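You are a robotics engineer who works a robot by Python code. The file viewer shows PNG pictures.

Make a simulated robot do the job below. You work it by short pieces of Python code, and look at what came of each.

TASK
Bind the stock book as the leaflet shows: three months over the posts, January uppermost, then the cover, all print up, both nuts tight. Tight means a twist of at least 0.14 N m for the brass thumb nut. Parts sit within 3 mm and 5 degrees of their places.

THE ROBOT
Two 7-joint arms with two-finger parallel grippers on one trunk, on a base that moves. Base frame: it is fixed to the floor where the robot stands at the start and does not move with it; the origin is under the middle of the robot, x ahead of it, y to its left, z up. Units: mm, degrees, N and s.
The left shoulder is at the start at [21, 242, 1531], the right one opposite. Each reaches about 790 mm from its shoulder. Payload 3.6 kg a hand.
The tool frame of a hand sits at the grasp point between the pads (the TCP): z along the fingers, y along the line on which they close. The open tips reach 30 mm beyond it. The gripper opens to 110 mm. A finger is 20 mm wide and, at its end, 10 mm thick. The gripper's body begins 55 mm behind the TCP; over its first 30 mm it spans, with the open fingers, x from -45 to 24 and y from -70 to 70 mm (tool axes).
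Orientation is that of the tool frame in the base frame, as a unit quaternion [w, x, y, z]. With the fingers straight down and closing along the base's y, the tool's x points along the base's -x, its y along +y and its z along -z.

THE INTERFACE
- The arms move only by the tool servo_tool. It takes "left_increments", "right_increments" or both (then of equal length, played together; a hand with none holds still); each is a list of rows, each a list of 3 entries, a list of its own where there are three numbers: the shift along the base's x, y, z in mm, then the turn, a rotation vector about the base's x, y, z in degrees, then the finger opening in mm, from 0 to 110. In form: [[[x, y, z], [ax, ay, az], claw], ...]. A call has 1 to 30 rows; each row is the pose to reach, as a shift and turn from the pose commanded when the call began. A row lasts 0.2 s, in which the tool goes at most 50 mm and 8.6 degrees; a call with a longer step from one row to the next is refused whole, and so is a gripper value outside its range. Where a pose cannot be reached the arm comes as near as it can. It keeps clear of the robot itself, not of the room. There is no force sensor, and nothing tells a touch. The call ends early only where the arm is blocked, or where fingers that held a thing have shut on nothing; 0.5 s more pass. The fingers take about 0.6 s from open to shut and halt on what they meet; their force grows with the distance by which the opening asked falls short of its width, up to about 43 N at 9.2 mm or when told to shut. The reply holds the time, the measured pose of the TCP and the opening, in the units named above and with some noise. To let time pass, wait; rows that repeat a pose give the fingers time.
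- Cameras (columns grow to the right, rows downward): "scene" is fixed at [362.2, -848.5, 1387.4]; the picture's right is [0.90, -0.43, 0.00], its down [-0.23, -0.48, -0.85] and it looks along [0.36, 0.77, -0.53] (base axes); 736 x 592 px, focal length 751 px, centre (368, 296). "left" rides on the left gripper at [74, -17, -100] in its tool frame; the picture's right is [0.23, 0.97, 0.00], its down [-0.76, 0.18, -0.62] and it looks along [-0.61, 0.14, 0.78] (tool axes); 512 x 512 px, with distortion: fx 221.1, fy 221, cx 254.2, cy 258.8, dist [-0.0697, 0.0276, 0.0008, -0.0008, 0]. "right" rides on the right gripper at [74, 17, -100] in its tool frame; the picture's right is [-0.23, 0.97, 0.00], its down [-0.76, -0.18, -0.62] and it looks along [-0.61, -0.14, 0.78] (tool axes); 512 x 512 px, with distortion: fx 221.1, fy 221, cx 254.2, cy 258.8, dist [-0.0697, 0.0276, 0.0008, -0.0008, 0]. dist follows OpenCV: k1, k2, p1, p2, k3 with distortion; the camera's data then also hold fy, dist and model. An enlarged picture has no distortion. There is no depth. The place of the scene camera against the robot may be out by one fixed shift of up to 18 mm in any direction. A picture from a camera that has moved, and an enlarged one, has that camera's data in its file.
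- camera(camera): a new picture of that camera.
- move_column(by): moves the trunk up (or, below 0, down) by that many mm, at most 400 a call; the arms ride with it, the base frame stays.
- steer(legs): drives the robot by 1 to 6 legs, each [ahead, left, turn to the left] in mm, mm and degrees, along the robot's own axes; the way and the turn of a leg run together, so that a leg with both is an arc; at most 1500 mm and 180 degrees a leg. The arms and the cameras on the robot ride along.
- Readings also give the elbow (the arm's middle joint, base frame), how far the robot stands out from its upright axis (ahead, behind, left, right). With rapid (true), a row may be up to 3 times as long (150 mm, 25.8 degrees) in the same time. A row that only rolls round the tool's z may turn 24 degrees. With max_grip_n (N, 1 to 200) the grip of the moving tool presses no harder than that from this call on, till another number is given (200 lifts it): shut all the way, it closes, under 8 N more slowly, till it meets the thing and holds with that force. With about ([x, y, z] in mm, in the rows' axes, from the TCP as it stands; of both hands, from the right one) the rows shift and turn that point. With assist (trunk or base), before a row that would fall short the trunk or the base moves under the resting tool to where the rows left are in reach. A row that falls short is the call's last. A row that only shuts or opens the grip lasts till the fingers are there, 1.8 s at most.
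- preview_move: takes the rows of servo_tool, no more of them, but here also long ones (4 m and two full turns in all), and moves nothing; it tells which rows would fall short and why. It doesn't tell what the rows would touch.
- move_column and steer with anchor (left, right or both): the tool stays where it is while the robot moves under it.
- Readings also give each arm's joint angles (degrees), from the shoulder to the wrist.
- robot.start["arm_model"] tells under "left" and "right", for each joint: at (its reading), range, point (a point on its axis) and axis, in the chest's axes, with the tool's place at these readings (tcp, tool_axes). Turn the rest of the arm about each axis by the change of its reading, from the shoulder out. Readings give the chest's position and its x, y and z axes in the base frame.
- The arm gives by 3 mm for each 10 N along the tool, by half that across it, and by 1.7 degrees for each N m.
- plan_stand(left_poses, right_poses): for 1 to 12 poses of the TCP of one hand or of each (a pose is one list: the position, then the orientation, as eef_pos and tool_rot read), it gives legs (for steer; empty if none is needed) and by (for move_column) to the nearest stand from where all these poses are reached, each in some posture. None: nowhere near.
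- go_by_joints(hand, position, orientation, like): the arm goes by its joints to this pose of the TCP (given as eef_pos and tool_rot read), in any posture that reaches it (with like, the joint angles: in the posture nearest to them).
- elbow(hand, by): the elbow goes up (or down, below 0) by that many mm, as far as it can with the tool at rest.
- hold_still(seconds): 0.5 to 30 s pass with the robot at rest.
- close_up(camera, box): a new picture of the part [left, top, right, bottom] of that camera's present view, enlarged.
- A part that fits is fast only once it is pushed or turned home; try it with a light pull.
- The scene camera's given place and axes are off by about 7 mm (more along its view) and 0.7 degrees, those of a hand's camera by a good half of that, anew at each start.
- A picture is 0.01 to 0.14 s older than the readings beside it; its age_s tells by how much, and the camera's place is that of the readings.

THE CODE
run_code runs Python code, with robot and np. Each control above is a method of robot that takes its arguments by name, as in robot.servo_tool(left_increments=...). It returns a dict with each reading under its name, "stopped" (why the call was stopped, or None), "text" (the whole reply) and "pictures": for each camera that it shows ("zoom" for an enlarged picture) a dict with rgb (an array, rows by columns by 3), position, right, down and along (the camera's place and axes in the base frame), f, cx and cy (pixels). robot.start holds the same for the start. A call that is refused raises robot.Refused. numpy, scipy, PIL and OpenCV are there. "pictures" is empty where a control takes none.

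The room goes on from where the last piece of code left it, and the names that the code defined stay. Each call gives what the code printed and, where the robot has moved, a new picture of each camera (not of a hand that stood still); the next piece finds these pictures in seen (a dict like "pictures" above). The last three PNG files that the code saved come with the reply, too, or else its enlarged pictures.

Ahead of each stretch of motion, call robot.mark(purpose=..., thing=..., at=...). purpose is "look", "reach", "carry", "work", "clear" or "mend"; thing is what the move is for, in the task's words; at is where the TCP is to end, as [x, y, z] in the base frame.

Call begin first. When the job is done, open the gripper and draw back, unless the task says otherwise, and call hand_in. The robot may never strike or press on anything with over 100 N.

Request:
begin()

```text
The code runs in /workdir/runs/start0.
t: 0.0
left_eef_pos: [401.0, 89.3, 1112.9]
left_tool_rot: [0.001, 0.0, 1.0, 0.0]
left_gripper_width: 110.4
left_joint angles: [17.7, -5.6, -22.0, 89.3, 53.7, -137.5, 75.2]
left_elbow: [141.3, 202.2, 1245.3]
right_eef_pos: [427.4, -329.5, 1141.6]
right_tool_rot: [-0.001, 0.0, 1.0, 0.0]
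right_gripper_width: 109.6
right_joint angles: [23.9, -6.5, 23.4, 91.6, 107.5, 143.7, 98.2]
right_elbow: [170.0, -217.0, 1257.1]
trunk travel left (down, up): [-644.0, 119.0]
robot x, y, heading: [2.4, 0.9, 0.1]
stands out: [478.0, 281.0, 300.0, 399.0]
chest position: [1.1, -1.3, 1530.5]
chest axes: [[1.0, 0.0, -0.0037], [0.0, 1.0, 0.0001], [0.0037, -0.0001, 1.0]]
at 0 s; pictures: scene, right, left
```

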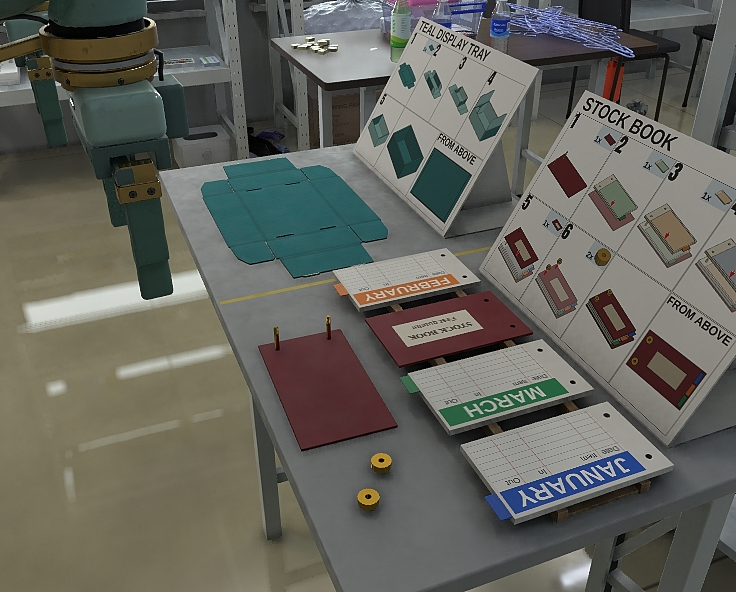

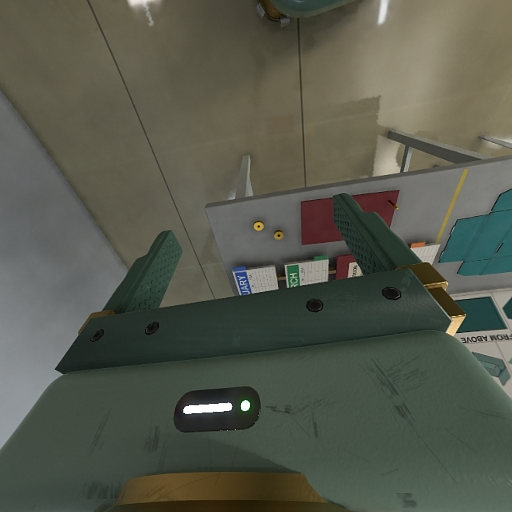

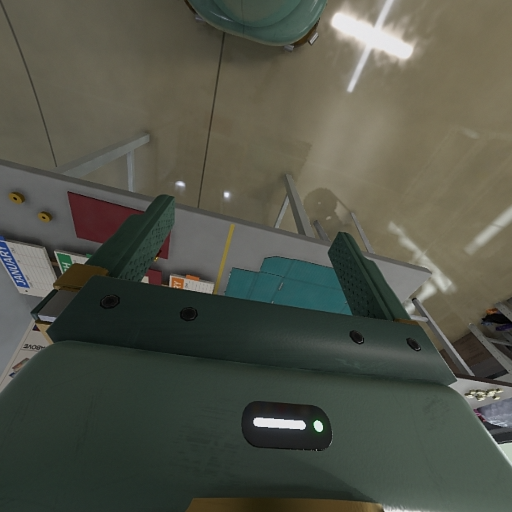

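```python
from PIL import Image
import cv2, json
print(robot.start.keys())
for k,v in robot.start['pictures'].items():
    print(k,{a:b for a,b in v.items() if a!='rgb'})
print(robot.start['arm_model'])
def cu(cam,box,name=None):
    r=robot.close_up(camera=cam,box=box)
    p=r['pictures']['zoom']
    if name: Image.fromarray(p['rgb']).save(name)
    return p
a=cu('scene',[480,85,736,300],'a.png')
b=cu('scene',[480,200,736,440],'b.png')
c=cu('scene',[240,240,700,560],'c.png')
print({k:v for k,v in a.items() if k!='rgb'},a['rgb'].shape)
```

```text
dict_keys(['stopped', 'text', 't', 'left_eef_pos', 'left_tool_rot', 'left_gripper_width', 'left_joint angles', 'left_elbow', 'right_eef_pos', 'right_tool_rot', 'right_gripper_width', 'right_joint angles', 'right_elbow', 'trunk travel left (down, up)', 'robot x, y, heading', 'stands out', 'chest position', 'chest axes', 'pictures', 'arm_model'])
scene {'position': array([ 362.2, -848.5, 1387.4]), 'right': array([ 0.9036, -0.4284,  0.    ]), 'down': array([-0.2261, -0.4769, -0.8494]), 'along': array([ 0.3639,  0.7675, -0.5278]), 'f': 751.3, 'cx': 368.0, 'cy': 296.0, 'age_s': 0.026}
right {'position': array([ 354.1, -313.5, 1242.2]), 'right': array([ 2.267e-01,  9.740e-01, -8.000e-04]), 'down': array([ 0.762 , -0.1769,  0.623 ]), 'along': array([ 0.6066, -0.1419, -0.7822]), 'f': 221.1, 'cx': 254.2, 'cy': 258.8, 'fy': 221.0, 'dist': array([-0.0697,  0.0276,  0.0008, -0.0008,  0.    ]), 'model': 'radial', 'age_s': 0.025}
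left {'position': array([ 327.2,   74.1, 1213.9]), 'right': array([-0.2273,  0.9738,  0.0011]), 'down': array([0.7625, 0.1772, 0.6221]), 'along': array([ 0.6056,  0.1423, -0.7829]), 'f': 221.1, 'cx': 254.2, 'cy': 258.8, 'fy': 221.0, 'dist': array([-0.0697,  0.0276,  0.0008, -0.0008,  0.    ]), 'model': 'radial', 'age_s': 0.035}
{'left': {'at': [17.73, -5.56, -22.0, 89.26, 53.75, -137.45, 75.2], 'range': [[-66.0, 170.0], [-23.0, 147.0], [-147.0, 147.0], [2.0, 144.0], [-164.0, 164.0], [-164.0, 164.0], [-172.0, 172.0]], 'point': [[19.5, 173.8, 0.2], [19.5, 241.8, 0.2], [47.9, 232.8, -88.5], [139.6, 200.7, -286.3], [228.8, 163.6, -285.9], [400.4, 90.3, -226.2], [400.5, 90.3, -281.2]], 'axis': [[0.0, -1.0, 0.0001], [0.9524, 0.0, 0.3049], [-0.3035, 0.0969, 0.9479], [-0.3841, -0.9229, -0.0286], [-0.8759, 0.374, -0.305], [-0.8388, -0.2213, 0.4975], [-0.0032, -0.0001, 1.0]], 'slides': [False, False, False, False, False, False, False], 'tcp': [401.0, 90.4, -416.2], 'tool_axes': [[-1.0, 0.0, -0.0032], [0.0, 1.0, 0.0001], [0.0032, 0.0001, -1.0]]}, 'right': {'at': [23.94, -6.48, 23.36, 91.58, 107.51, 143.66, 98.17], 'range': [[-66.0, 170.0], [-23.0, 147.0], [-147.0, 147.0], [2.0, 144.0], [-164.0, 164.0], [-164.0, 164.0], [-172.0, 172.0]], 'point': [[19.5, -173.6, 0.3], [19.5, -241.6, 0.3], [57.2, -231.0, -84.7], [170.4, -217.9, -273.3], [260.8, -251.5, -266.6], [426.4, -329.2, -196.7], [426.6, -329.2, -251.7]], 'axis': [[0.0, -1.0, 0.0001], [-0.9138, 0.0, -0.4061], [0.4035, 0.1128, -0.908], [-0.3202, -0.9122, -0.2556], [0.8456, -0.3969, 0.357], [0.8591, 0.1233, -0.4968], [0.0039, 0.0003, -1.0]], 'slides': [False, False, False, False, False, False, False], 'tcp': [427.1, -329.2, -386.7], 'tool_axes': [[-1.0, -0.0001, -0.0039], [-0.0001, 1.0, 0.0003], [0.0039, 0.0003, -1.0]]}}
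{'position': array([ 362.2, -848.5, 1387.4]), 'right': array([ 0.9036, -0.4284,  0.    ]), 'down': array([-0.2261, -0.4769, -0.8494]), 'along': array([ 0.3639,  0.7675, -0.5278]), 'f': 2068.6, 'cx': -277.3, 'cy': 581.0, 'age_s': 0.026} (592, 736, 3)
at 0 s; pictures: a.png, b.png, c.png
```

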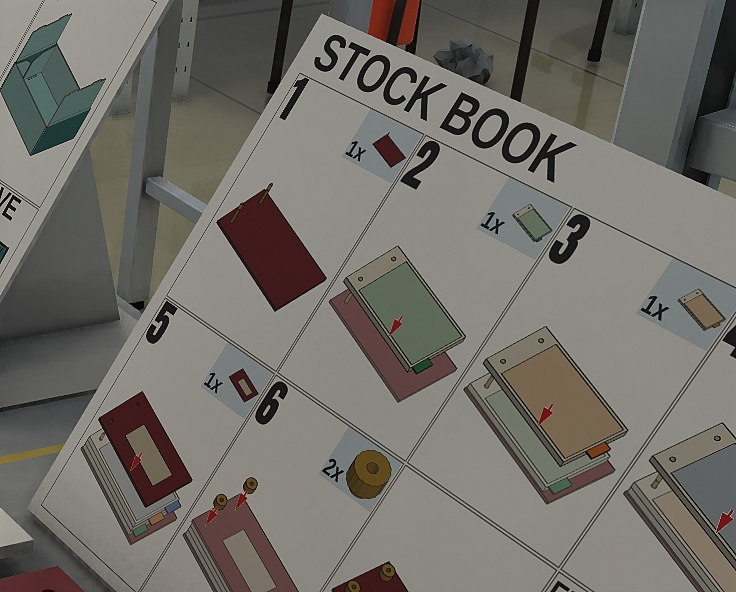

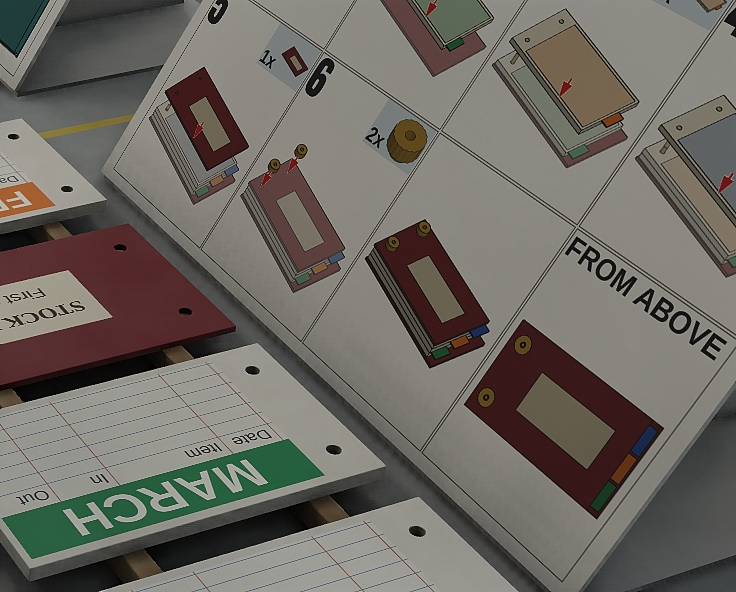

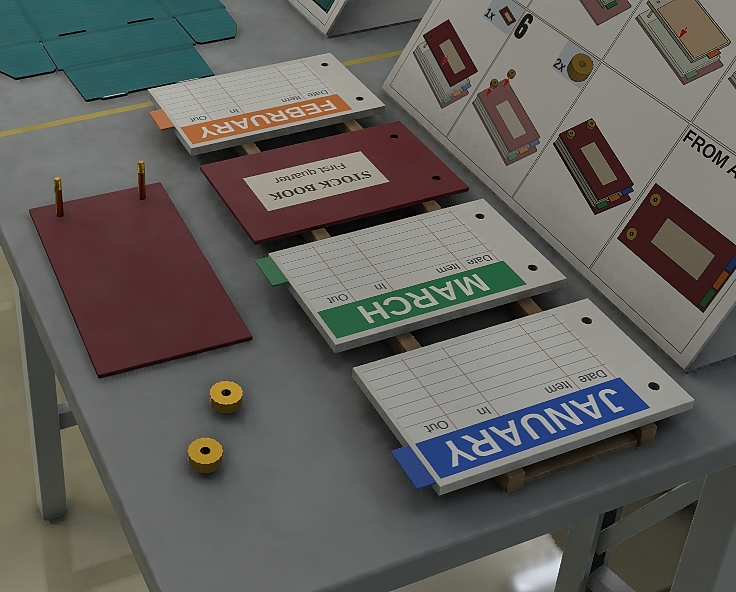

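```python
Z={}
Z['base']=cu('scene',[245,305,425,455],'a.png')
Z['nuts']=cu('scene',[330,435,430,520],'b.png')
Z['jan']=cu('scene',[450,385,690,540],'c.png')
```

```text
at 0 s; pictures: a.png, b.png, c.png
```

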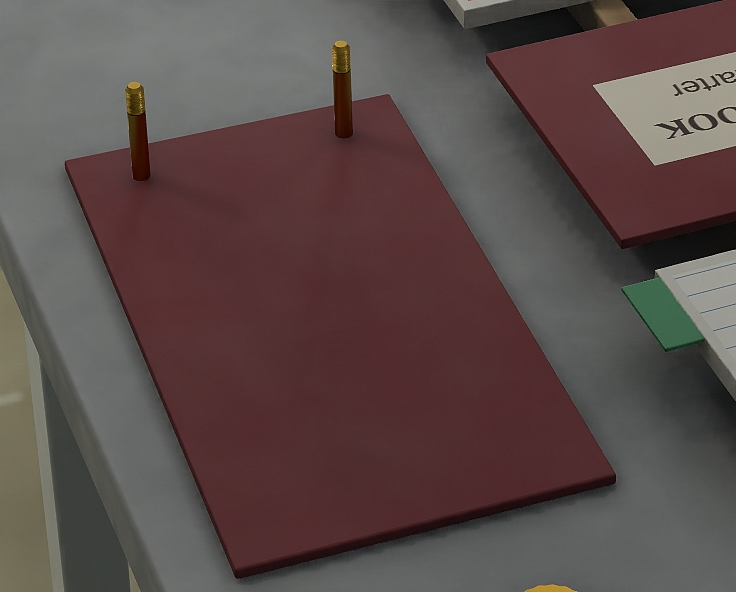

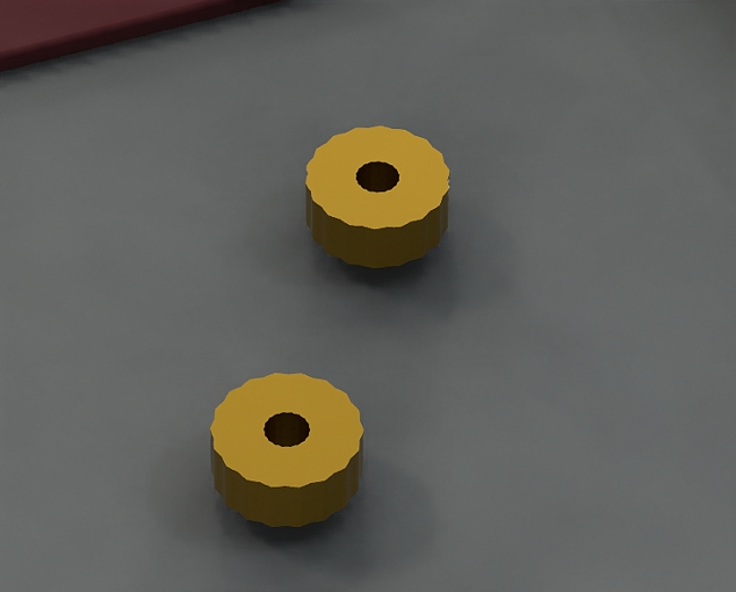

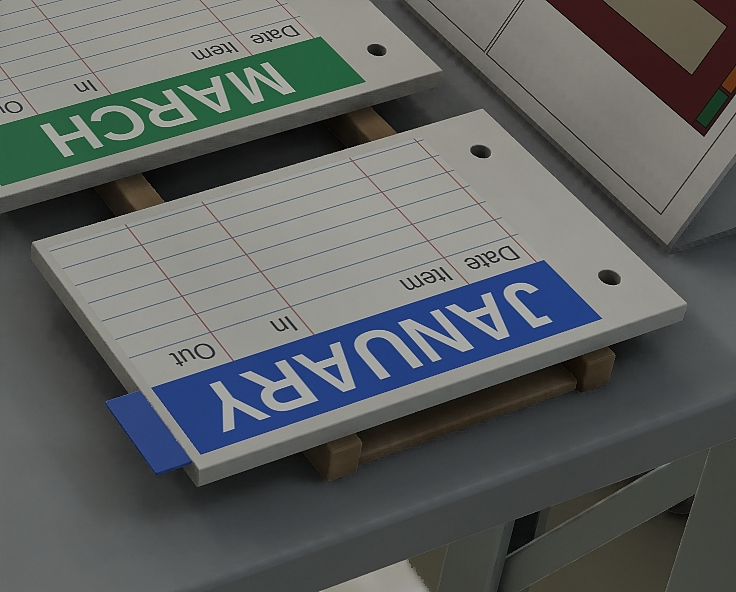

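```python
Z['feb']=cu('scene',[325,225,495,335],'a.png')
Z['cov']=cu('scene',[355,270,545,390],'b.png')
Z['mar']=cu('scene',[395,320,605,450],'c.png')
```

```text
at 0 s; pictures: a.png, b.png, c.png
```

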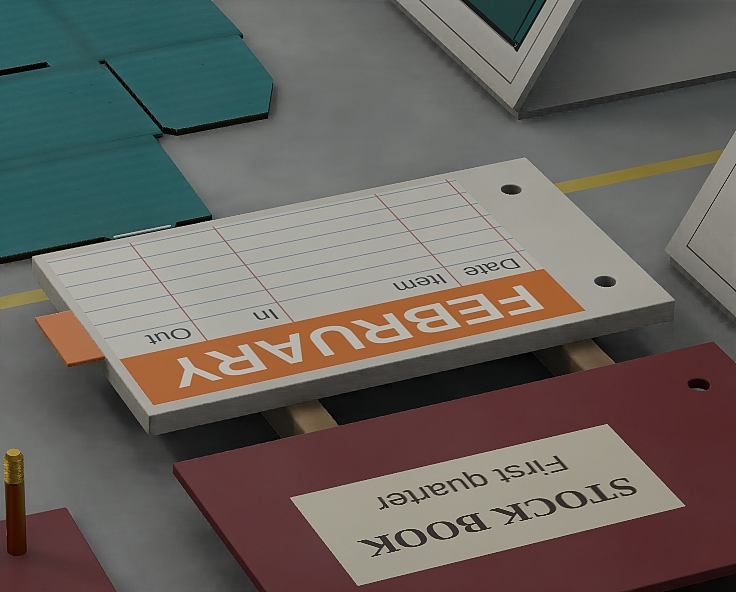

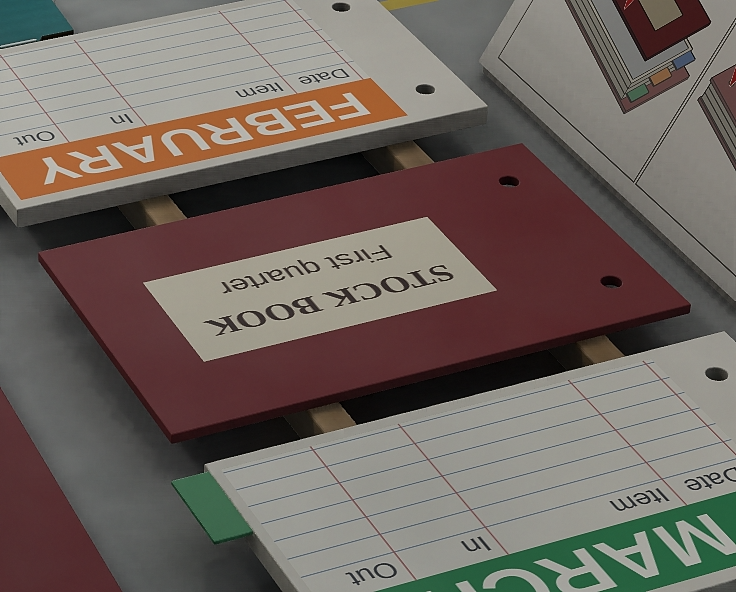

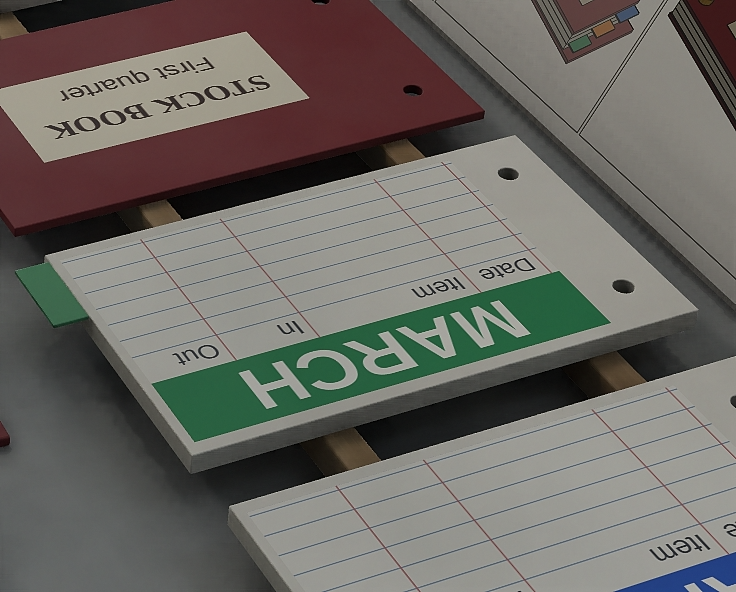

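```python
Z['r0']=cu('right',[200,160,360,320],'a.png')
Z['r1']=cu('right',[300,150,460,310],'b.png')
Z['l0']=cu('left',[0,140,220,330],'c.png')
for k in ['r0','r1','l0']: print({a:b for a,b in Z[k].items() if a!='rgb'},Z[k]['rgb'].shape)
```

```text
{'position': array([ 354.1, -313.5, 1242.2]), 'right': array([ 2.267e-01,  9.740e-01, -8.000e-04]), 'down': array([ 0.762 , -0.1769,  0.623 ]), 'along': array([ 0.6066, -0.1419, -0.7822]), 'f': 689.7, 'cx': 172.1, 'cy': 317.2, 'age_s': 0.025} (512, 512, 3)
{'position': array([ 354.1, -313.5, 1242.2]), 'right': array([ 2.267e-01,  9.740e-01, -8.000e-04]), 'down': array([ 0.762 , -0.1769,  0.623 ]), 'along': array([ 0.6066, -0.1419, -0.7822]), 'f': 665.8, 'cx': -138.7, 'cy': 347.8, 'age_s': 0.025} (512, 512, 3)
{'position': array([ 327.2,   74.1, 1213.9]), 'right': array([-0.2273,  0.9738,  0.0011]), 'down': array([0.7625, 0.1772, 0.6221]), 'along': array([ 0.6056,  0.1423, -0.7829]), 'f': 490.8, 'cx': 588.0, 'cy': 311.2, 'age_s': 0.035} (512, 512, 3)
at 0 s; pictures: a.png, b.png, c.png
```

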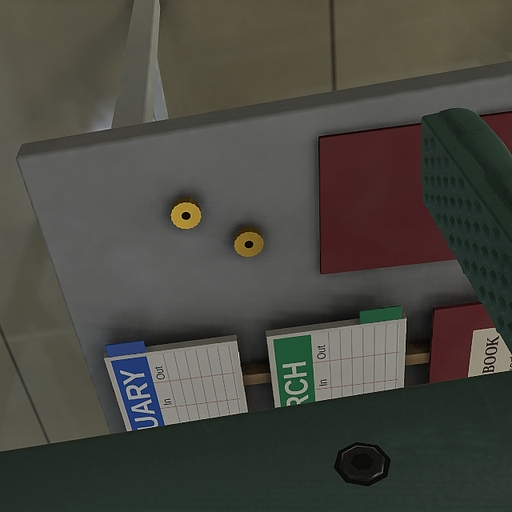

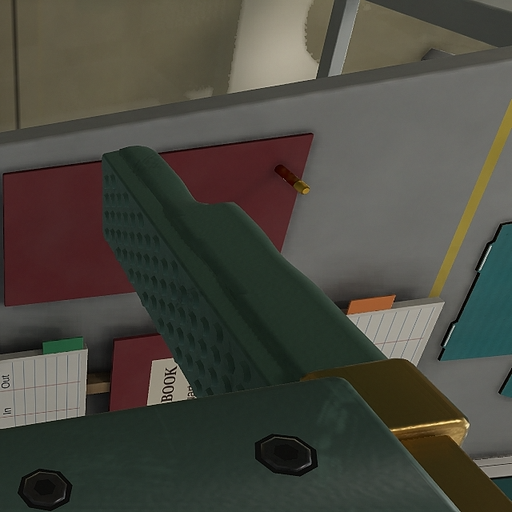

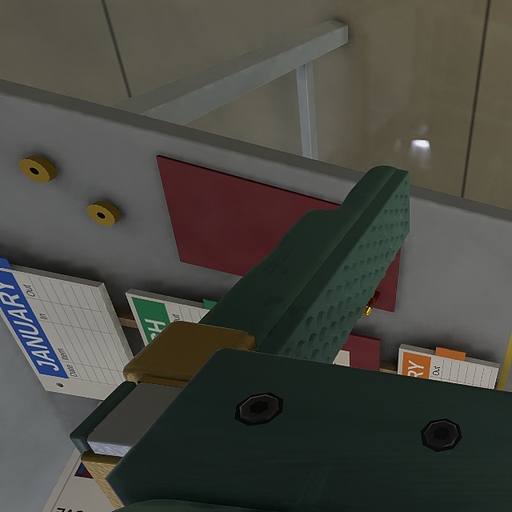

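```python
np.set_printoptions(precision=2,suppress=True)
def ray(p,uv):
    u,v=uv
    if 'dist' in p and p['dist'] is not None:
        K=np.array([[p['f'],0,p['cx']],[0,p.get('fy',p['f']),p['cy']],[0,0,1]])
        x,y=cv2.undistortPointsIter(np.array([[[u,v]]],float),K,np.array(p['dist']),None,None,(3,50,1e-8))[0,0]
    else:
        x=(u-p['cx'])/p['f']; y=(v-p['cy'])/p['f']
    d=x*np.array(p['right'])+y*np.array(p['down'])+np.array(p['along'])
    return np.array(p['position'],float),d/np.linalg.norm(d)
def onz(p,uv,z):
    o,d=ray(p,uv); return o+d*(z-o[2])/d[2]
def proj(p,X):
    X=np.array(X,float)-p['position']
    c=np.array([X@p['right'],X@p['down'],X@p['along']])
    x,y=c[0]/c[2],c[1]/c[2]
    if 'dist' in p:
        k1,k2,p1,p2,k3=p['dist']; r2=x*x+y*y; s=1+k1*r2+k2*r2*r2+k3*r2**3
        x,y=x*s+2*p1*x*y+p2*(r2+2*x*x),y*s+p1*(r2+2*y*y)+2*p2*x*y
    return np.array([p['cx']+p['f']*x,p['cy']+p.get('fy',p['f'])*y])
def tri(obs):
    A=np.zeros((3,3));b=np.zeros(3);rs=[]
    for p,uv in obs:
        o,d=ray(p,uv);M=np.eye(3)-np.outer(d,d);A+=M;b+=M@o;rs.append((o,M))
    X=np.linalg.solve(A,b)
    return X,[round(float(np.linalg.norm(M@(X-o))),1) for o,M in rs]
pts={
'nutA':[('nuts',(287,429)),('r0',(186,215.5)),('l0',(35,171))],
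'nutB':[('nuts',(378,177)),('r0',(249,244)),('l0',(101.5,214))],
'b_nr':[('base',(236,571)),('r0',(319,137)),('l0',(157,156))],
'b_fr':[('base',(616,476)),('r0',(321,273)),('l0',(180,261))],
'b_nl':[('base',(65,161)),('r1',(313,134))],
'b_fl':[('base',(389,94)),('l0',(396,312))],
'p1top':[('base',(135,86)),('r1',(306,190))],
'p2top':[('base',(341,44)),('l0',(367,312))],
'jan_nl':[('jan',(31,243)),('r0',(238,340)),('l0',(100,285))],
'jan_nr':[('jan',(197,471)),('r0',(105,359))],
'mar_nr':[('mar',(191,457)),('r0',(267,335)),('l0',(126,292))],
'mar_nl':[('mar',(45,255)),('r0',(407,319))],
'feb_nl':[('feb',(32,257)),('r1',(446,302)),('l0',(499,368))],
'feb_nr':[('feb',(149,417)),('l0',(399,348))],
'cov_nr':[('cov',(171,436)),('r0',(435,310))],
'cov_nl':[('cov',(39,253)),('l0',(381,340))],
}
for k,v in pts.items():
    X,r=tri([(Z[a],uv) for a,uv in v]); s=''
    if len(v)==3: s=tri([(Z[a],uv) for a,uv in v[1:]])
    print(k,X,r,s)
```

```text
nutA [ 600.1  -356.99  805.74] [4.0, 5.1, 3.5] (array([ 607.55, -362.57,  796.51]), [0.8, 0.8])
nutB [ 634.26 -316.52  805.63] [3.4, 5.3, 3.3] (array([ 641.79, -321.25,  796.57]), [1.5, 1.5])
b_nr [ 565.83 -256.15  797.59] [4.5, 5.4, 3.5] (array([ 572.61, -259.86,  788.12]), [0.4, 0.4])
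b_fr [ 679.91 -266.25  797.42] [3.0, 4.6, 2.9] (array([ 687.38, -269.7 ,  789.16]), [0.8, 0.8])
b_nl [576.7  -63.72 814.43] [1.7, 1.7] 
b_fl [697.07 -52.66 797.85] [0.1, 0.1] 
p1top [596.8  -81.44 849.06] [1.1, 1.1] 
p2top [672.12 -69.35 834.86] [1.0, 1.0] 
jan_nl [ 717.57 -340.01  813.76] [2.6, 5.1, 3.6] (array([ 725.9 , -344.97,  805.26]), [2.3, 2.3])
jan_nr [ 707.97 -453.49  820.84] [2.5, 2.5] 
mar_nr [ 718.49 -316.05  814.66] [2.8, 4.8, 3.1] (array([ 727.07, -320.67,  806.04]), [1.0, 1.0])
mar_nl [ 717.74 -213.09  826.49] [1.1, 1.1] 
feb_nl [738.68  64.24 817.5 ] [3.5, 5.3, 2.5] (array([747.67,  66.35, 808.89]), [1.3, 1.3])
feb_nr [730.43 -43.83 817.93] [0.0, 0.0] 
cov_nr [ 717.45 -190.82  822.13] [1.1, 1.1] 
cov_nl [729.1  -64.73 812.09] [0.3, 0.3]
at 0 s; pictures: none, as the robot has not moved
```

```python
from scipy.optimize import least_squares
from scipy.spatial.transform import Rotation as Rot
def adj(p,dp,dr):
    q=dict(p);R=Rot.from_rotvec(np.radians(dr)).as_matrix()
    q['position']=np.array(p['position'])+dp
    for k in ['right','down','along']: q[k]=R@np.array(p[k])
    return q
camof=lambda a: 1 if a[0]=='r' else (2 if a[0]=='l' else 0)
names=list(pts)
def res(x):
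    c=x[:18].reshape(3,6);P=x[18:].reshape(-1,3);r=[]
    for i,k in enumerate(names):
        for a,uv in pts[k]:
            j=camof(a);q=adj(Z[a],c[j,:3],c[j,3:]);r+=list((proj(q,P[i])-uv)/(1.0 if j else 2.0))
    r+=list(c[0,:3]/11)+list(c[0,3:]/0.5)+list(c[1,:3]/2.5)+list(c[1,3:]/0.3)+list(c[2,:3]/2.5)+list(c[2,3:]/0.3)
    g=lambda n:P[names.index(n)][2]
    for grp in (['b_nr','b_fr','b_nl','b_fl'],['p1top','p2top'],['nutA','nutB'],['jan_nl','jan_nr','mar_nr','mar_nl','feb_nl','feb_nr'],['cov_nr','cov_nl']):
        for n in grp[1:]: r.append((g(n)-g(grp[0]))/0.2)
    return np.array(r)
x0=np.r_[np.zeros(18),np.concatenate([tri([(Z[a],uv) for a,uv in pts[k]])[0] for k in names])]
s=least_squares(res,x0)
C=s.x[:18].reshape(3,6);print(C,s.cost)
for k,P in zip(names,s.x[18:].reshape(-1,3)):print(k,P)
P=dict(zip(names,s.x[18:].reshape(-1,3)))
def S(a): return adj(Z[a],C[0,:3],C[0,3:])
zm=P['jan_nl'][2];zc=P['cov_nr'][2];zb=P['b_nr'][2]
sh={'jan':('jan',zm,[(31,243),(197,471),(687,304),(483,109),(480,151),(609,277)]),
'mar':('mar',zm,[(45,255),(191,457),(698,309),(514,135),(507.5,173.5),(623.5,286)]),
'feb':('feb',zm,[(32,257),(149,417),(675,300),(526,157),(511,189),(604.5,281.5)]),
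'cov':('cov',zc,[(39,253),(171,436),(691,305),(522,143),(509,181),(611,282)]),
'base':('base',zb,[(236,571),(616,476),(389,94),(65,161),(141,176),(344,133)])}
for k,(a,z,uvs) in sh.items():
    Q=np.array([onz(S(a),uv,z) for uv in uvs]);print(k);print(Q)
    print([round(np.linalg.norm(Q[i]-Q[j]),1) for i,j in [(0,1),(1,2),(2,3),(3,0),(4,5)]])
```

```text
[[ 6.17 -3.75 -9.63 -0.04 -0.37  0.06]
 [ 0.17  0.27 -0.5  -0.01  0.13 -0.04]
 [-0.49 -0.07  1.   -0.15 -0.11 -0.08]] 9.984461211941413
nutA [ 604.58 -361.95  800.59]
nutB [ 639.38 -321.12  800.59]
b_nr [ 570.52 -260.15  791.5 ]
b_fr [ 685.62 -270.23  791.54]
b_nl [589.3  -50.08 791.51]
b_fl [705.31 -57.87 791.45]
p1top [609.87 -68.96 827.93]
p2top [680.76 -74.45 827.93]
jan_nl [ 722.64 -344.63  810.08]
jan_nr [ 716.97 -456.48  810.08]
mar_nr [ 723.82 -320.51  810.07]
mar_nl [ 731.13 -208.77  810.1 ]
feb_nl [746.05  64.56 810.08]
feb_nr [739.46 -47.97 810.11]
cov_nr [ 730.9  -185.83  805.6 ]
cov_nl [737.67 -69.73 805.59]
jan
[[ 722.94 -345.11  810.08]
 [ 716.41 -456.67  810.08]
 [ 912.38 -466.54  810.08]
 [ 918.6  -354.66  810.08]
 [ 901.17 -373.39  810.08]
 [ 897.34 -445.04  810.08]]
[np.float64(111.7), np.float64(196.2), np.float64(112.1), np.float64(195.9), np.float64(71.8)]
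mar
[[ 731.04 -208.25  810.08]
 [ 724.15 -320.41  810.08]
 [ 920.08 -329.05  810.08]
 [ 925.6  -217.32  810.08]
 [ 908.48 -236.56  810.08]
 [ 904.92 -308.1   810.08]]
[np.float64(112.4), np.float64(196.1), np.float64(111.9), np.float64(194.8), np.float64(71.6)]
feb
[[745.62  63.84 810.08]
 [739.34 -47.72 810.08]
 [934.61 -55.75 810.08]
 [940.98  55.94 810.08]
 [923.45  36.8  810.08]
 [919.22 -34.79 810.08]]
[np.float64(111.7), np.float64(195.4), np.float64(111.9), np.float64(195.5), np.float64(71.7)]
cov
[[ 737.62  -70.08  805.6 ]
 [ 730.83 -185.58  805.6 ]
 [ 929.42 -194.68  805.6 ]
 [ 935.85  -78.42  805.6 ]
 [ 916.47  -99.35  805.6 ]
 [ 912.35 -171.09  805.6 ]]
[np.float64(115.7), np.float64(198.8), np.float64(116.4), np.float64(198.4), np.float64(71.9)]
base
[[ 570.47 -260.12  791.5 ]
 [ 686.04 -269.86  791.5 ]
 [ 705.06  -58.98  791.5 ]
 [ 589.29  -49.92  791.5 ]
 [ 609.75  -68.93  791.5 ]
 [ 681.5   -74.34  791.5 ]]
[np.float64(116.0), np.float64(211.7), np.float64(116.1), np.float64(211.0), np.float64(72.0)]
at 0 s; pictures: none, as the robot has not moved
```

```python
Z['hand']=cu('scene',[0,0,380,310],'a.png')
Z['fing']=cu('scene',[60,140,240,310],'b.png')
Z['rail']=cu('scene',[520,440,680,545],'c.png')
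for X in [[427.4,-329.5-55,1111.6],[427.4,-329.5+55,1111.6],[427.4-10,-329.5-65,1111.6],[427.4+10,-329.5-65,1111.6]]:
    print(proj(S('fing'),X),proj(Z['fing'],X))
```

```text
[382.45 492.42] [430.78 534.44]
[283.04 272.27] [325.03 310.61]
[341.39 527.15] [391.27 570.02]
[444.1  505.07] [492.23 546.96]
at 0 s; pictures: a.png, b.png, c.png
```

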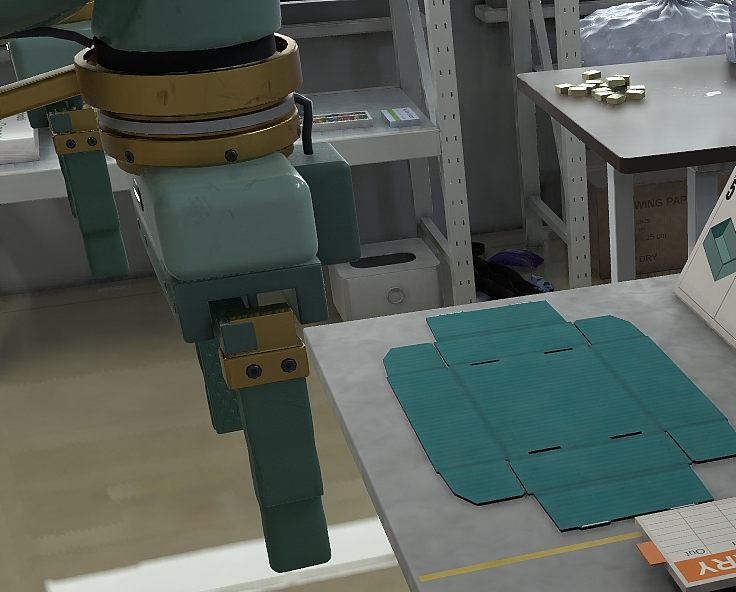

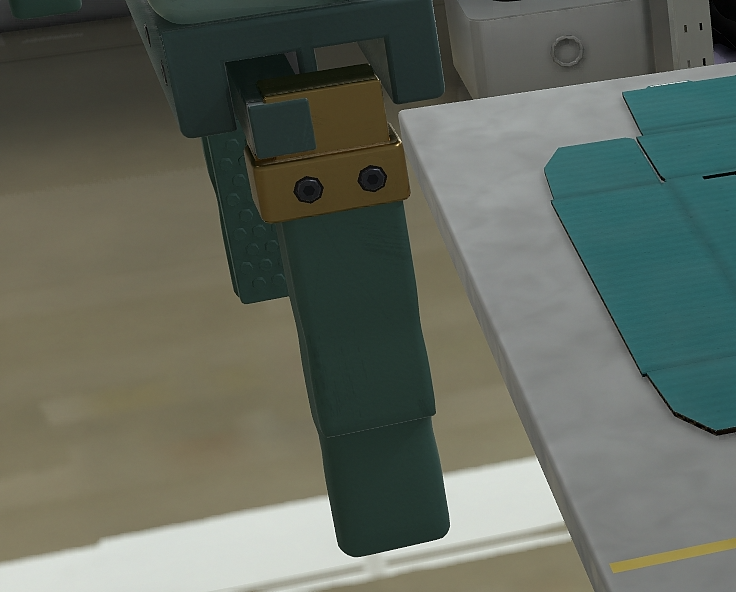

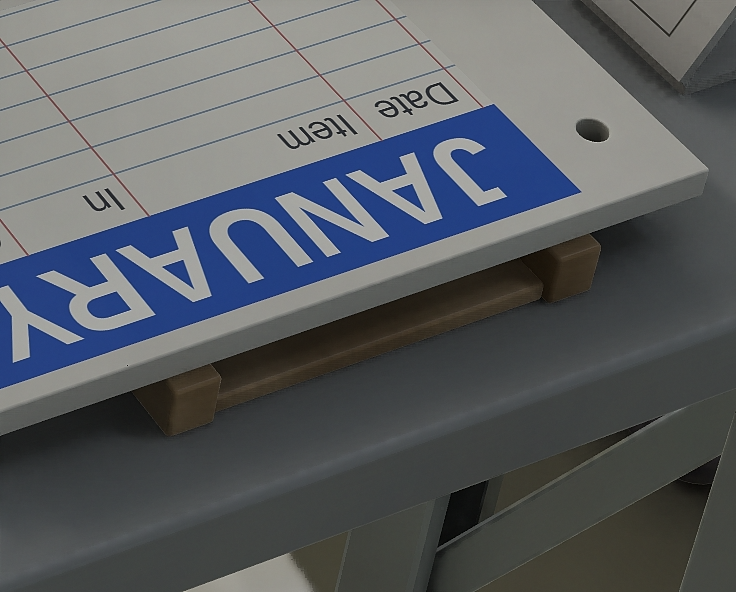

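```python
def q2R(q): return Rot.from_quat([q[1],q[2],q[3],q[0]]).as_matrix()
def R2q(R):
    q=Rot.from_matrix(R).as_quat(); return [float(q[3]),float(q[0]),float(q[1]),float(q[2])]
def projN(p,X):
    X=np.asarray(X,float)-p['position']
    c=np.stack([X@p['right'],X@p['down'],X@p['along']],-1)
    x,y=c[...,0]/c[...,2],c[...,1]/c[...,2]
    if 'dist' in p:
        k1,k2,p1,p2,k3=p['dist']; r2=x*x+y*y; s=1+k1*r2+k2*r2*r2+k3*r2**3
        x,y=x*s+2*p1*x*y+p2*(r2+2*x*x),y*s+p1*(r2+2*y*y)+2*p2*x*y
    return np.stack([p['cx']+p['f']*x,p['cy']+p.get('fy',p['f'])*y],-1)
def rect(p,O,U,V,ur,vr,s=4,grid=10):
    us=np.arange(ur[0],ur[1],1/s);vs=np.arange(vr[0],vr[1],1/s)
    X=np.array(O)+us[None,:,None]*np.array(U)+vs[:,None,None]*np.array(V)
    m=projN(p,X).astype(np.float32)
    im=cv2.remap(p['rgb'],m[...,0],m[...,1],cv2.INTER_CUBIC)
    im=(255*(im/255.)**0.7).astype(np.uint8)
    if grid:
        ov=im.copy()
        for u in range(int(np.ceil(ur[0]/grid))*grid,int(ur[1]),grid):
            x=int((u-ur[0])*s);cv2.line(ov,(x,0),(x,im.shape[0]),(255,255,0),1);cv2.putText(im,str(u),(x+1,10),0,0.35,(255,0,0));cv2.putText(ov,str(u),(x+1,10),0,0.35,(255,0,0))
        for v in range(int(np.ceil(vr[0]/grid))*grid,int(vr[1]),grid):
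            y=int((v-vr[0])*s);cv2.line(ov,(0,y),(im.shape[1],y),(255,255,0),1);cv2.putText(im,str(v),(1,y-1),0,0.35,(255,0,0));cv2.putText(ov,str(v),(1,y-1),0,0.35,(255,0,0))
        im=cv2.addWeighted(im,0.75,ov,0.25,0)
    return im
def save(im,n): Image.fromarray(im).save(n)
pr=robot.start['pictures']['right'];Rr=q2R(robot.start['right_tool_rot']);Tr=np.array(robot.start['right_eef_pos'])
save(rect(pr,Tr+Rr[:,0]*10,Rr[:,1],Rr[:,2],(-95,95),(-80,45),5),'a.png')
save(rect(pr,Tr+Rr[:,0]*23,Rr[:,1],Rr[:,2],(-95,95),(-135,-20),5),'b.png')
Z['rf']=cu('right',[320,180,480,340])
save(rect(Z['rf'],Tr+Rr[:,0]*10,Rr[:,1],Rr[:,2],(30,95),(-80,45),7),'c.png')
```

```text
at 0 s; pictures: a.png, b.png, c.png
```

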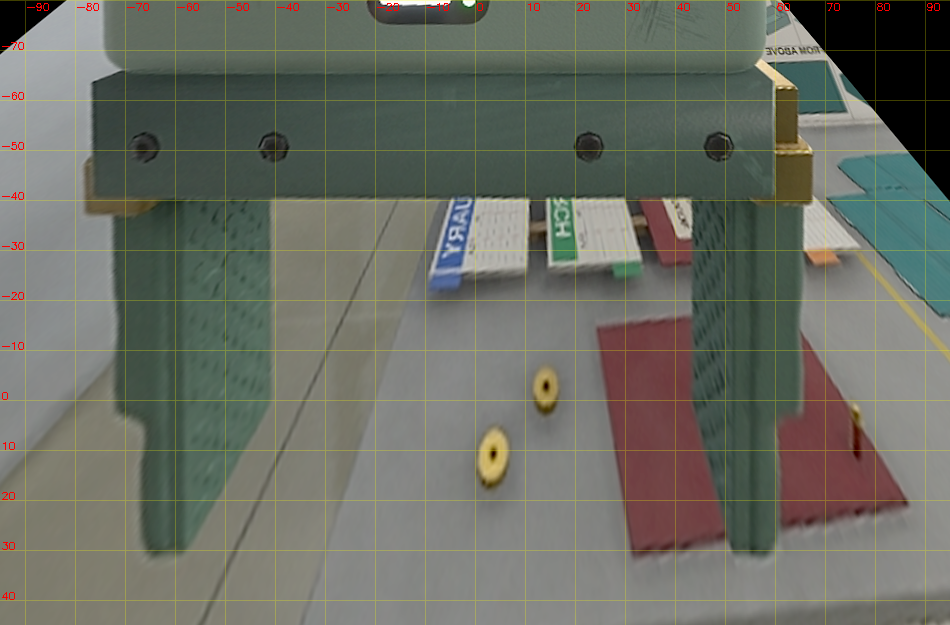

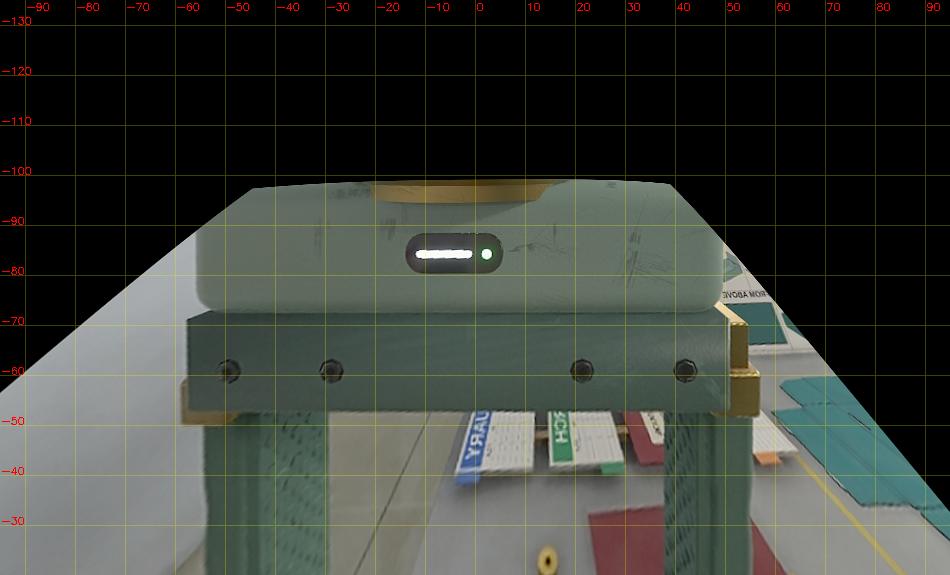

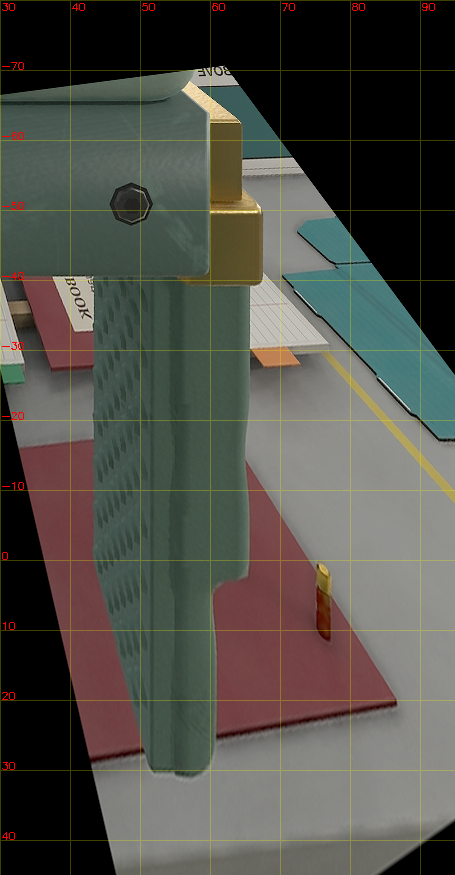

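```python
Z['posts']=cu('scene',[262,305,346,360],'a.png')
Z['hole']=cu('scene',[630,440,680,480],'b.png')
Z['railend']=cu('scene',[500,485,580,535],'c.png')
for k in ['posts','hole','railend']: print(Z[k]['f'])
```

```text
6582.5
11058.6
6911.6
at 0 s; pictures: a.png, b.png, c.png
```

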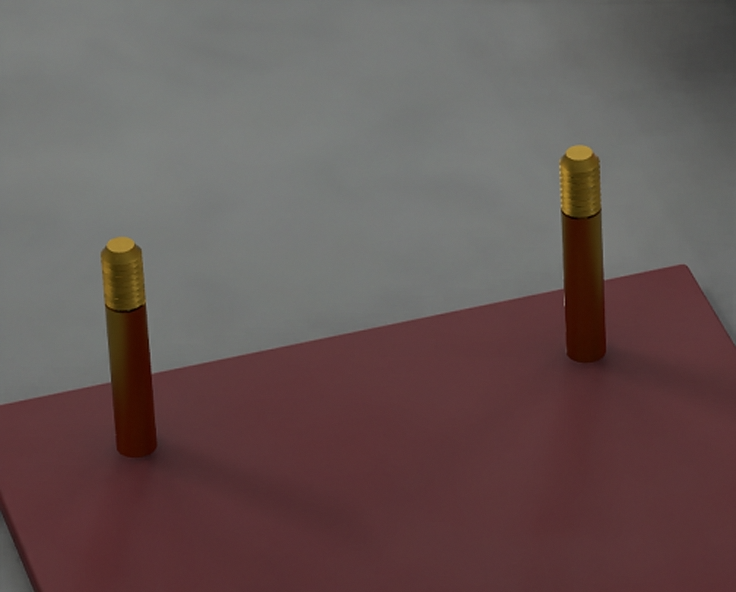

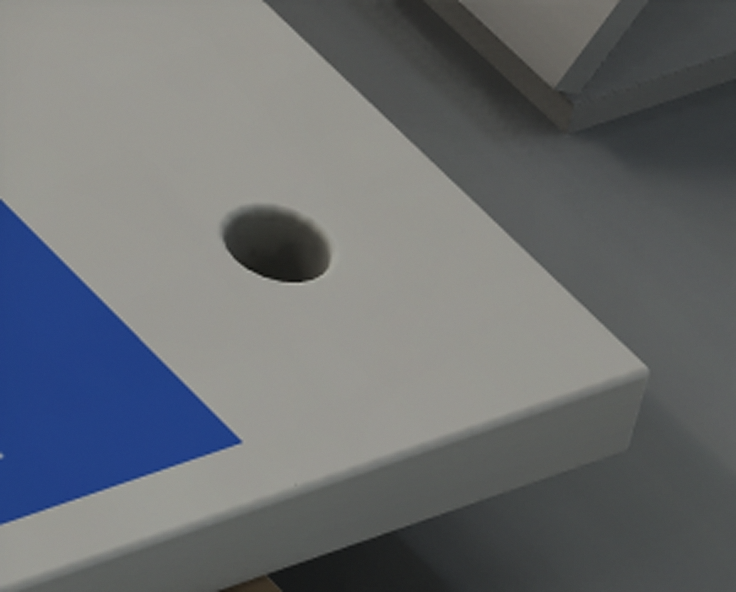

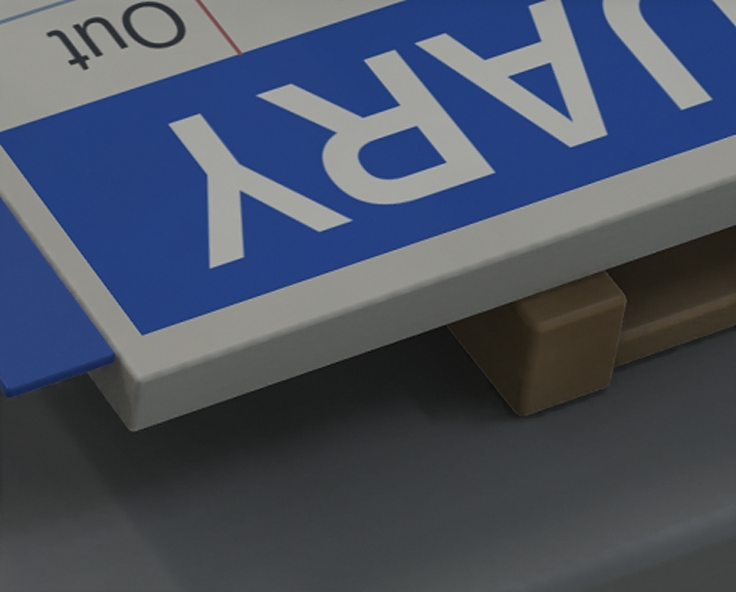

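```python
def vdrop(p,uv_top,uv_bot,z):
    X=onz(p,uv_top,z)
    f=lambda h:proj(p,X-[0,0,h[0]])-uv_bot
    return X,least_squares(f,[5]).x[0]
def Rz(a): return Rot.from_euler('z',a,degrees=True).as_matrix()
# model: local frame origin = hole midpoint, +x toward the spine, y across
par0=dict(zm=810,zc=805.6,zb=791.5,hp=36.4,zn=800.6,Wm=112,Lm=178,em=18,Wc=116,Lc=180,ec=18,Lb=193,hs=72,
 jan_x=899,jan_y=-409,jan_a=-3,mar_x=906,mar_y=-272,mar_a=-3,feb_x=921,feb_y=1,feb_a=-3,cov_x=914,cov_y=-135,cov_a=-3,base_x=645,base_y=-71,base_a=85,
 nA_x=604,nA_y=-362,nB_x=639,nB_y=-321)
def mp(p,obj,f):
    if obj in('nA','nB'): return np.array([p[obj+'_x'],p[obj+'_y'],p['zn']])
    if obj=='cov':W,L,e,z=p['Wc'],p['Lc'],p['ec'],p['zc']
    elif obj=='base':W,L,e,z=p['Wc'],p['Lb'],p['ec'],p['zb']
    else:W,L,e,z=p['Wm'],p['Lm'],p['em'],p['zm']
    l={'nl':(-L,W/2,0),'nr':(-L,-W/2,0),'fr':(e,-W/2,0),'fl':(e,W/2,0),'hl':(0,p['hs']/2,0),'hr':(0,-p['hs']/2,0),'tl':(0,p['hs']/2,p['hp']),'tr':(0,-p['hs']/2,p['hp'])}[f]
    return Rz(p[obj+'_a'])@np.array(l)+[p[obj+'_x'],p[obj+'_y'],z]
OBS=[]
for k in ['jan','mar','feb','cov']:
    for f,uv in zip(['nl','nr','fr','fl','hl','hr'],sh[k][2]): OBS.append((k,k,f,uv))
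for f,uv in zip(['nl','nr','fr','fl'],sh['base'][2]): OBS.append(('base','base',f,uv))
OBS+=[('posts','base','tl',(121,245)),('posts','base','tr',(579,153)),('posts','base','hl',(137,445)),('posts','base','hr',(586.5,350)),
('nuts','nA','',(287,429)),('nuts','nB','',(378,177)),('r0','nA','',(186,215.5)),('r0','nB','',(249,244)),('l0','nA','',(35,171)),('l0','nB','',(101.5,214)),
('r0','base','nl',(319,137)),('l0','base','nl',(157,156)),('r0','base','nr',(321,273)),('l0','base','nr',(180,261)),('r1','base','fl',(313,134)),('l0','base','fr',(396,312)),
('r1','base','tl',(306,190)),('l0','base','tr',(367,312)),('r0','jan','nl',(238,340)),('l0','jan','nl',(100,285)),('r0','jan','nr',(105,349)),
('r0','mar','nr',(267,335)),('l0','mar','nr',(126,292)),('r0','mar','nl',(407,319)),('r1','feb','nl',(446,302)),('l0','feb','nl',(499,368)),('l0','feb','nr',(399,348)),
('r0','cov','nr',(435,310)),('l0','cov','nl',(381,340)),('l0','jan','hr',(59,385))]
pk=list(par0)
def res2(x):
    c=x[:18].reshape(3,6);p=dict(zip(pk,x[18:]));r=[]
    for a,o,f,uv in OBS:
        j=camof(a);q=adj(Z[a],c[j,:3],c[j,3:]);r+=list((proj(q,mp(p,o,f))-uv)/(1.0 if j else Z[a]['f']/2000))
    q=adj(Z['fing'],c[0,:3],c[0,3:])
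    r+=list((proj(q,[427.4,-329.5-63.5,1112.4])-[396,548])/6)
    q=adj(Z['hand'],c[0,:3],c[0,3:])
    r+=list((proj(q,[401,89.3-63.5,1083.7])-[111,277])/2.5)
    r+=list(c[0,:3]/11)+list(c[0,3:]/0.5)+list((c[1,:3]-[0,3,0])/[2.5,1,2.5])+list(c[1,3:]/0.3)+list(c[2,:3]/2.5)+list(c[2,3:]/0.3)
    return np.array(r)
s=least_squares(res2,np.r_[C.ravel(),list(par0.values())],loss='soft_l1')
C=s.x[:18].reshape(3,6);par=dict(zip(pk,s.x[18:]));print(C,s.cost)
sd=np.sqrt(np.diag(np.linalg.inv(s.jac.T@s.jac)))
print(sd[:18])
print({k:(round(float(v),1),round(float(e),1)) for (k,v),e in zip(par.items(),sd[18:])})
r=res2(s.x)
for i,o in enumerate(OBS):
    if np.abs(r[2*i:2*i+2]).max()>1.8: print(o,r[2*i:2*i+2])
print(r[2*len(OBS):2*len(OBS)+4])
print('thick',vdrop(S('hole'),(649,369),(630,450),par['zm']),vdrop(S('railend'),(133,380),(133,432),par['zm']))
print('rail',vdrop(S('railend'),(534,324),(522,418),par['zm']-8),vdrop(S('railend'),(627,294),(611,387),par['zm']-8))
print('rail2',vdrop(S('rail'),(602,243),(592,289),par['zm']-8))
print('hole',[onz(S('hole'),uv,par['zm']) for uv in [(220,232),(332,256),(262,204),(292,283)]])
print('post d',42/6582*((mp(par,'base','tl')-S('posts')['position'])@S('posts')['along']))
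```

```text
[[10.05  2.61 -5.   -0.    0.2   0.06]
 [-0.65  3.47  4.14 -0.12  0.25 -0.01]
 [-0.46 -1.01  2.87 -0.25 -0.05 -0.08]] 24.294544228336754
[2.35 4.83 3.39 0.12 0.12 0.18 1.88 1.12 2.74 0.19 0.26 0.19 1.91 2.6
 2.49 0.2  0.2  0.19]
{'zm': (816.4, 3.0), 'zc': (812.0, 3.0), 'zb': (798.7, 2.9), 'hp': (36.4, 0.6), 'zn': (807.6, 3.0), 'Wm': (111.1, 0.9), 'Lm': (176.3, 1.7), 'em': (16.1, 0.4), 'Wc': (114.7, 1.0), 'Lc': (177.3, 1.7), 'ec': (17.7, 0.5), 'Lb': (192.4, 1.5), 'hs': (70.9, 0.7), 'jan_x': (891.3, 4.5), 'jan_y': (-407.9, 2.8), 'jan_a': (-3.3, 0.2), 'mar_x': (898.8, 4.5), 'mar_y': (-272.2, 2.4), 'mar_a': (-3.2, 0.2), 'feb_x': (913.7, 4.7), 'feb_y': (-1.9, 3.1), 'feb_a': (-3.2, 0.3), 'cov_x': (906.5, 4.6), 'cov_y': (-136.9, 2.6), 'cov_a': (-3.2, 0.3), 'base_x': (641.5, 2.4), 'base_y': (-71.4, 2.3), 'base_a': (84.9, 0.2), 'nA_x': (601.1, 2.1), 'nA_y': (-358.9, 2.2), 'nB_x': (635.5, 2.3), 'nB_y': (-318.5, 2.1)}
('l0', 'base', 'fr', (396, 312)) [-1.85  0.13]
('l0', 'base', 'tr', (367, 312)) [-0.61  2.19]
('r0', 'jan', 'nr', (105, 349)) [-0.48  7.56]
[-0.19 -0.44 -0.11 -0.46]
thick (array([ 904.55, -464.16,  816.36]), np.float64(7.794125588017289)) (array([ 712.32, -452.86,  816.36]), np.float64(7.756328299570861))
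rail (array([ 760.32, -459.37,  808.36]), np.float64(14.464273837775705)) (array([ 771.94, -460.28,  808.36]), np.float64(14.417773455618201))
rail2 (array([ 873.45, -465.84,  808.36]), np.float64(14.320417811551492))
hole [array([ 886.84, -440.53,  816.36]), array([ 892.37, -445.86,  816.36]), array([ 891.6 , -439.64,  816.36]), array([ 887.83, -446.71,  816.36])]
post d 6.197606485516101
at 0 s; pictures: none, as the robot has not moved
```

```python
AM=robot.start['arm_model']
def fk(side,q,chest=np.zeros(3),CR=np.eye(3)):
    m=AM[side];R=np.eye(3);t=np.zeros(3);P=[]
    for i in range(7):
        a=np.array(m['axis'][i]);a=a/np.linalg.norm(a);p=np.array(m['point'][i])
        P.append(R@p+t)
        Ri=Rot.from_rotvec(a*np.radians(q[i]-m['at'][i])).as_matrix()
        t=R@(p-Ri@p)+t;R=R@Ri
    return CR@(R@np.array(m['tcp'])+t)+chest,CR@R@np.array(m['tool_axes']).T,np.array(P)@CR.T+chest
def ik(side,T,R,q0,chest,CR=np.eye(3),w=0.02):
    lo,hi=np.array(AM[side]['range']).T
    def f(q):
        t,r,_=fk(side,q,chest,CR)
        return np.r_[t-T,np.degrees(Rot.from_matrix(r@R.T).as_rotvec())*4,(q-q0)*w]
    s=least_squares(f,np.clip(q0,lo+3.1,hi-3.1),bounds=(lo+3,hi-3),max_nfev=60)
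    return s.x,np.linalg.norm(s.fun[:6])
def pinchR(psi,th,opt):
    c,s_=np.cos(np.radians(psi)),np.sin(np.radians(psi));ct,st=np.cos(np.radians(th)),np.sin(np.radians(th))
    z=np.array([ct*c,ct*s_,-st]);x=np.array([s_,-c,0])*(1 if opt=='A' else -1)
    return np.c_[x,np.cross(z,x),z]
def downR(psi): return Rz(psi)@np.diag([-1.,1,-1])
for opt in 'AB':
    poses=[[712,-265,850]+R2q(pinchR(-3,9,opt)),[728,10,850]+R2q(pinchR(-3,9,opt)),[705,-400,850]+R2q(pinchR(-3,9,opt)),[625,-255,860]+R2q(pinchR(85,9,opt)),[601,-359,826]+R2q(downR(0)),[677,-74,860]+R2q(downR(0))]
    r=robot.plan_stand(right_poses=poses);print(opt,r['text'])
```

```text
A legs: [[150.0, 0.0, 0.0]]
by: -400.0
B legs: [[150.0, 0.0, 0.0]]
by: -400.0
at 0 s; pictures: scene
```

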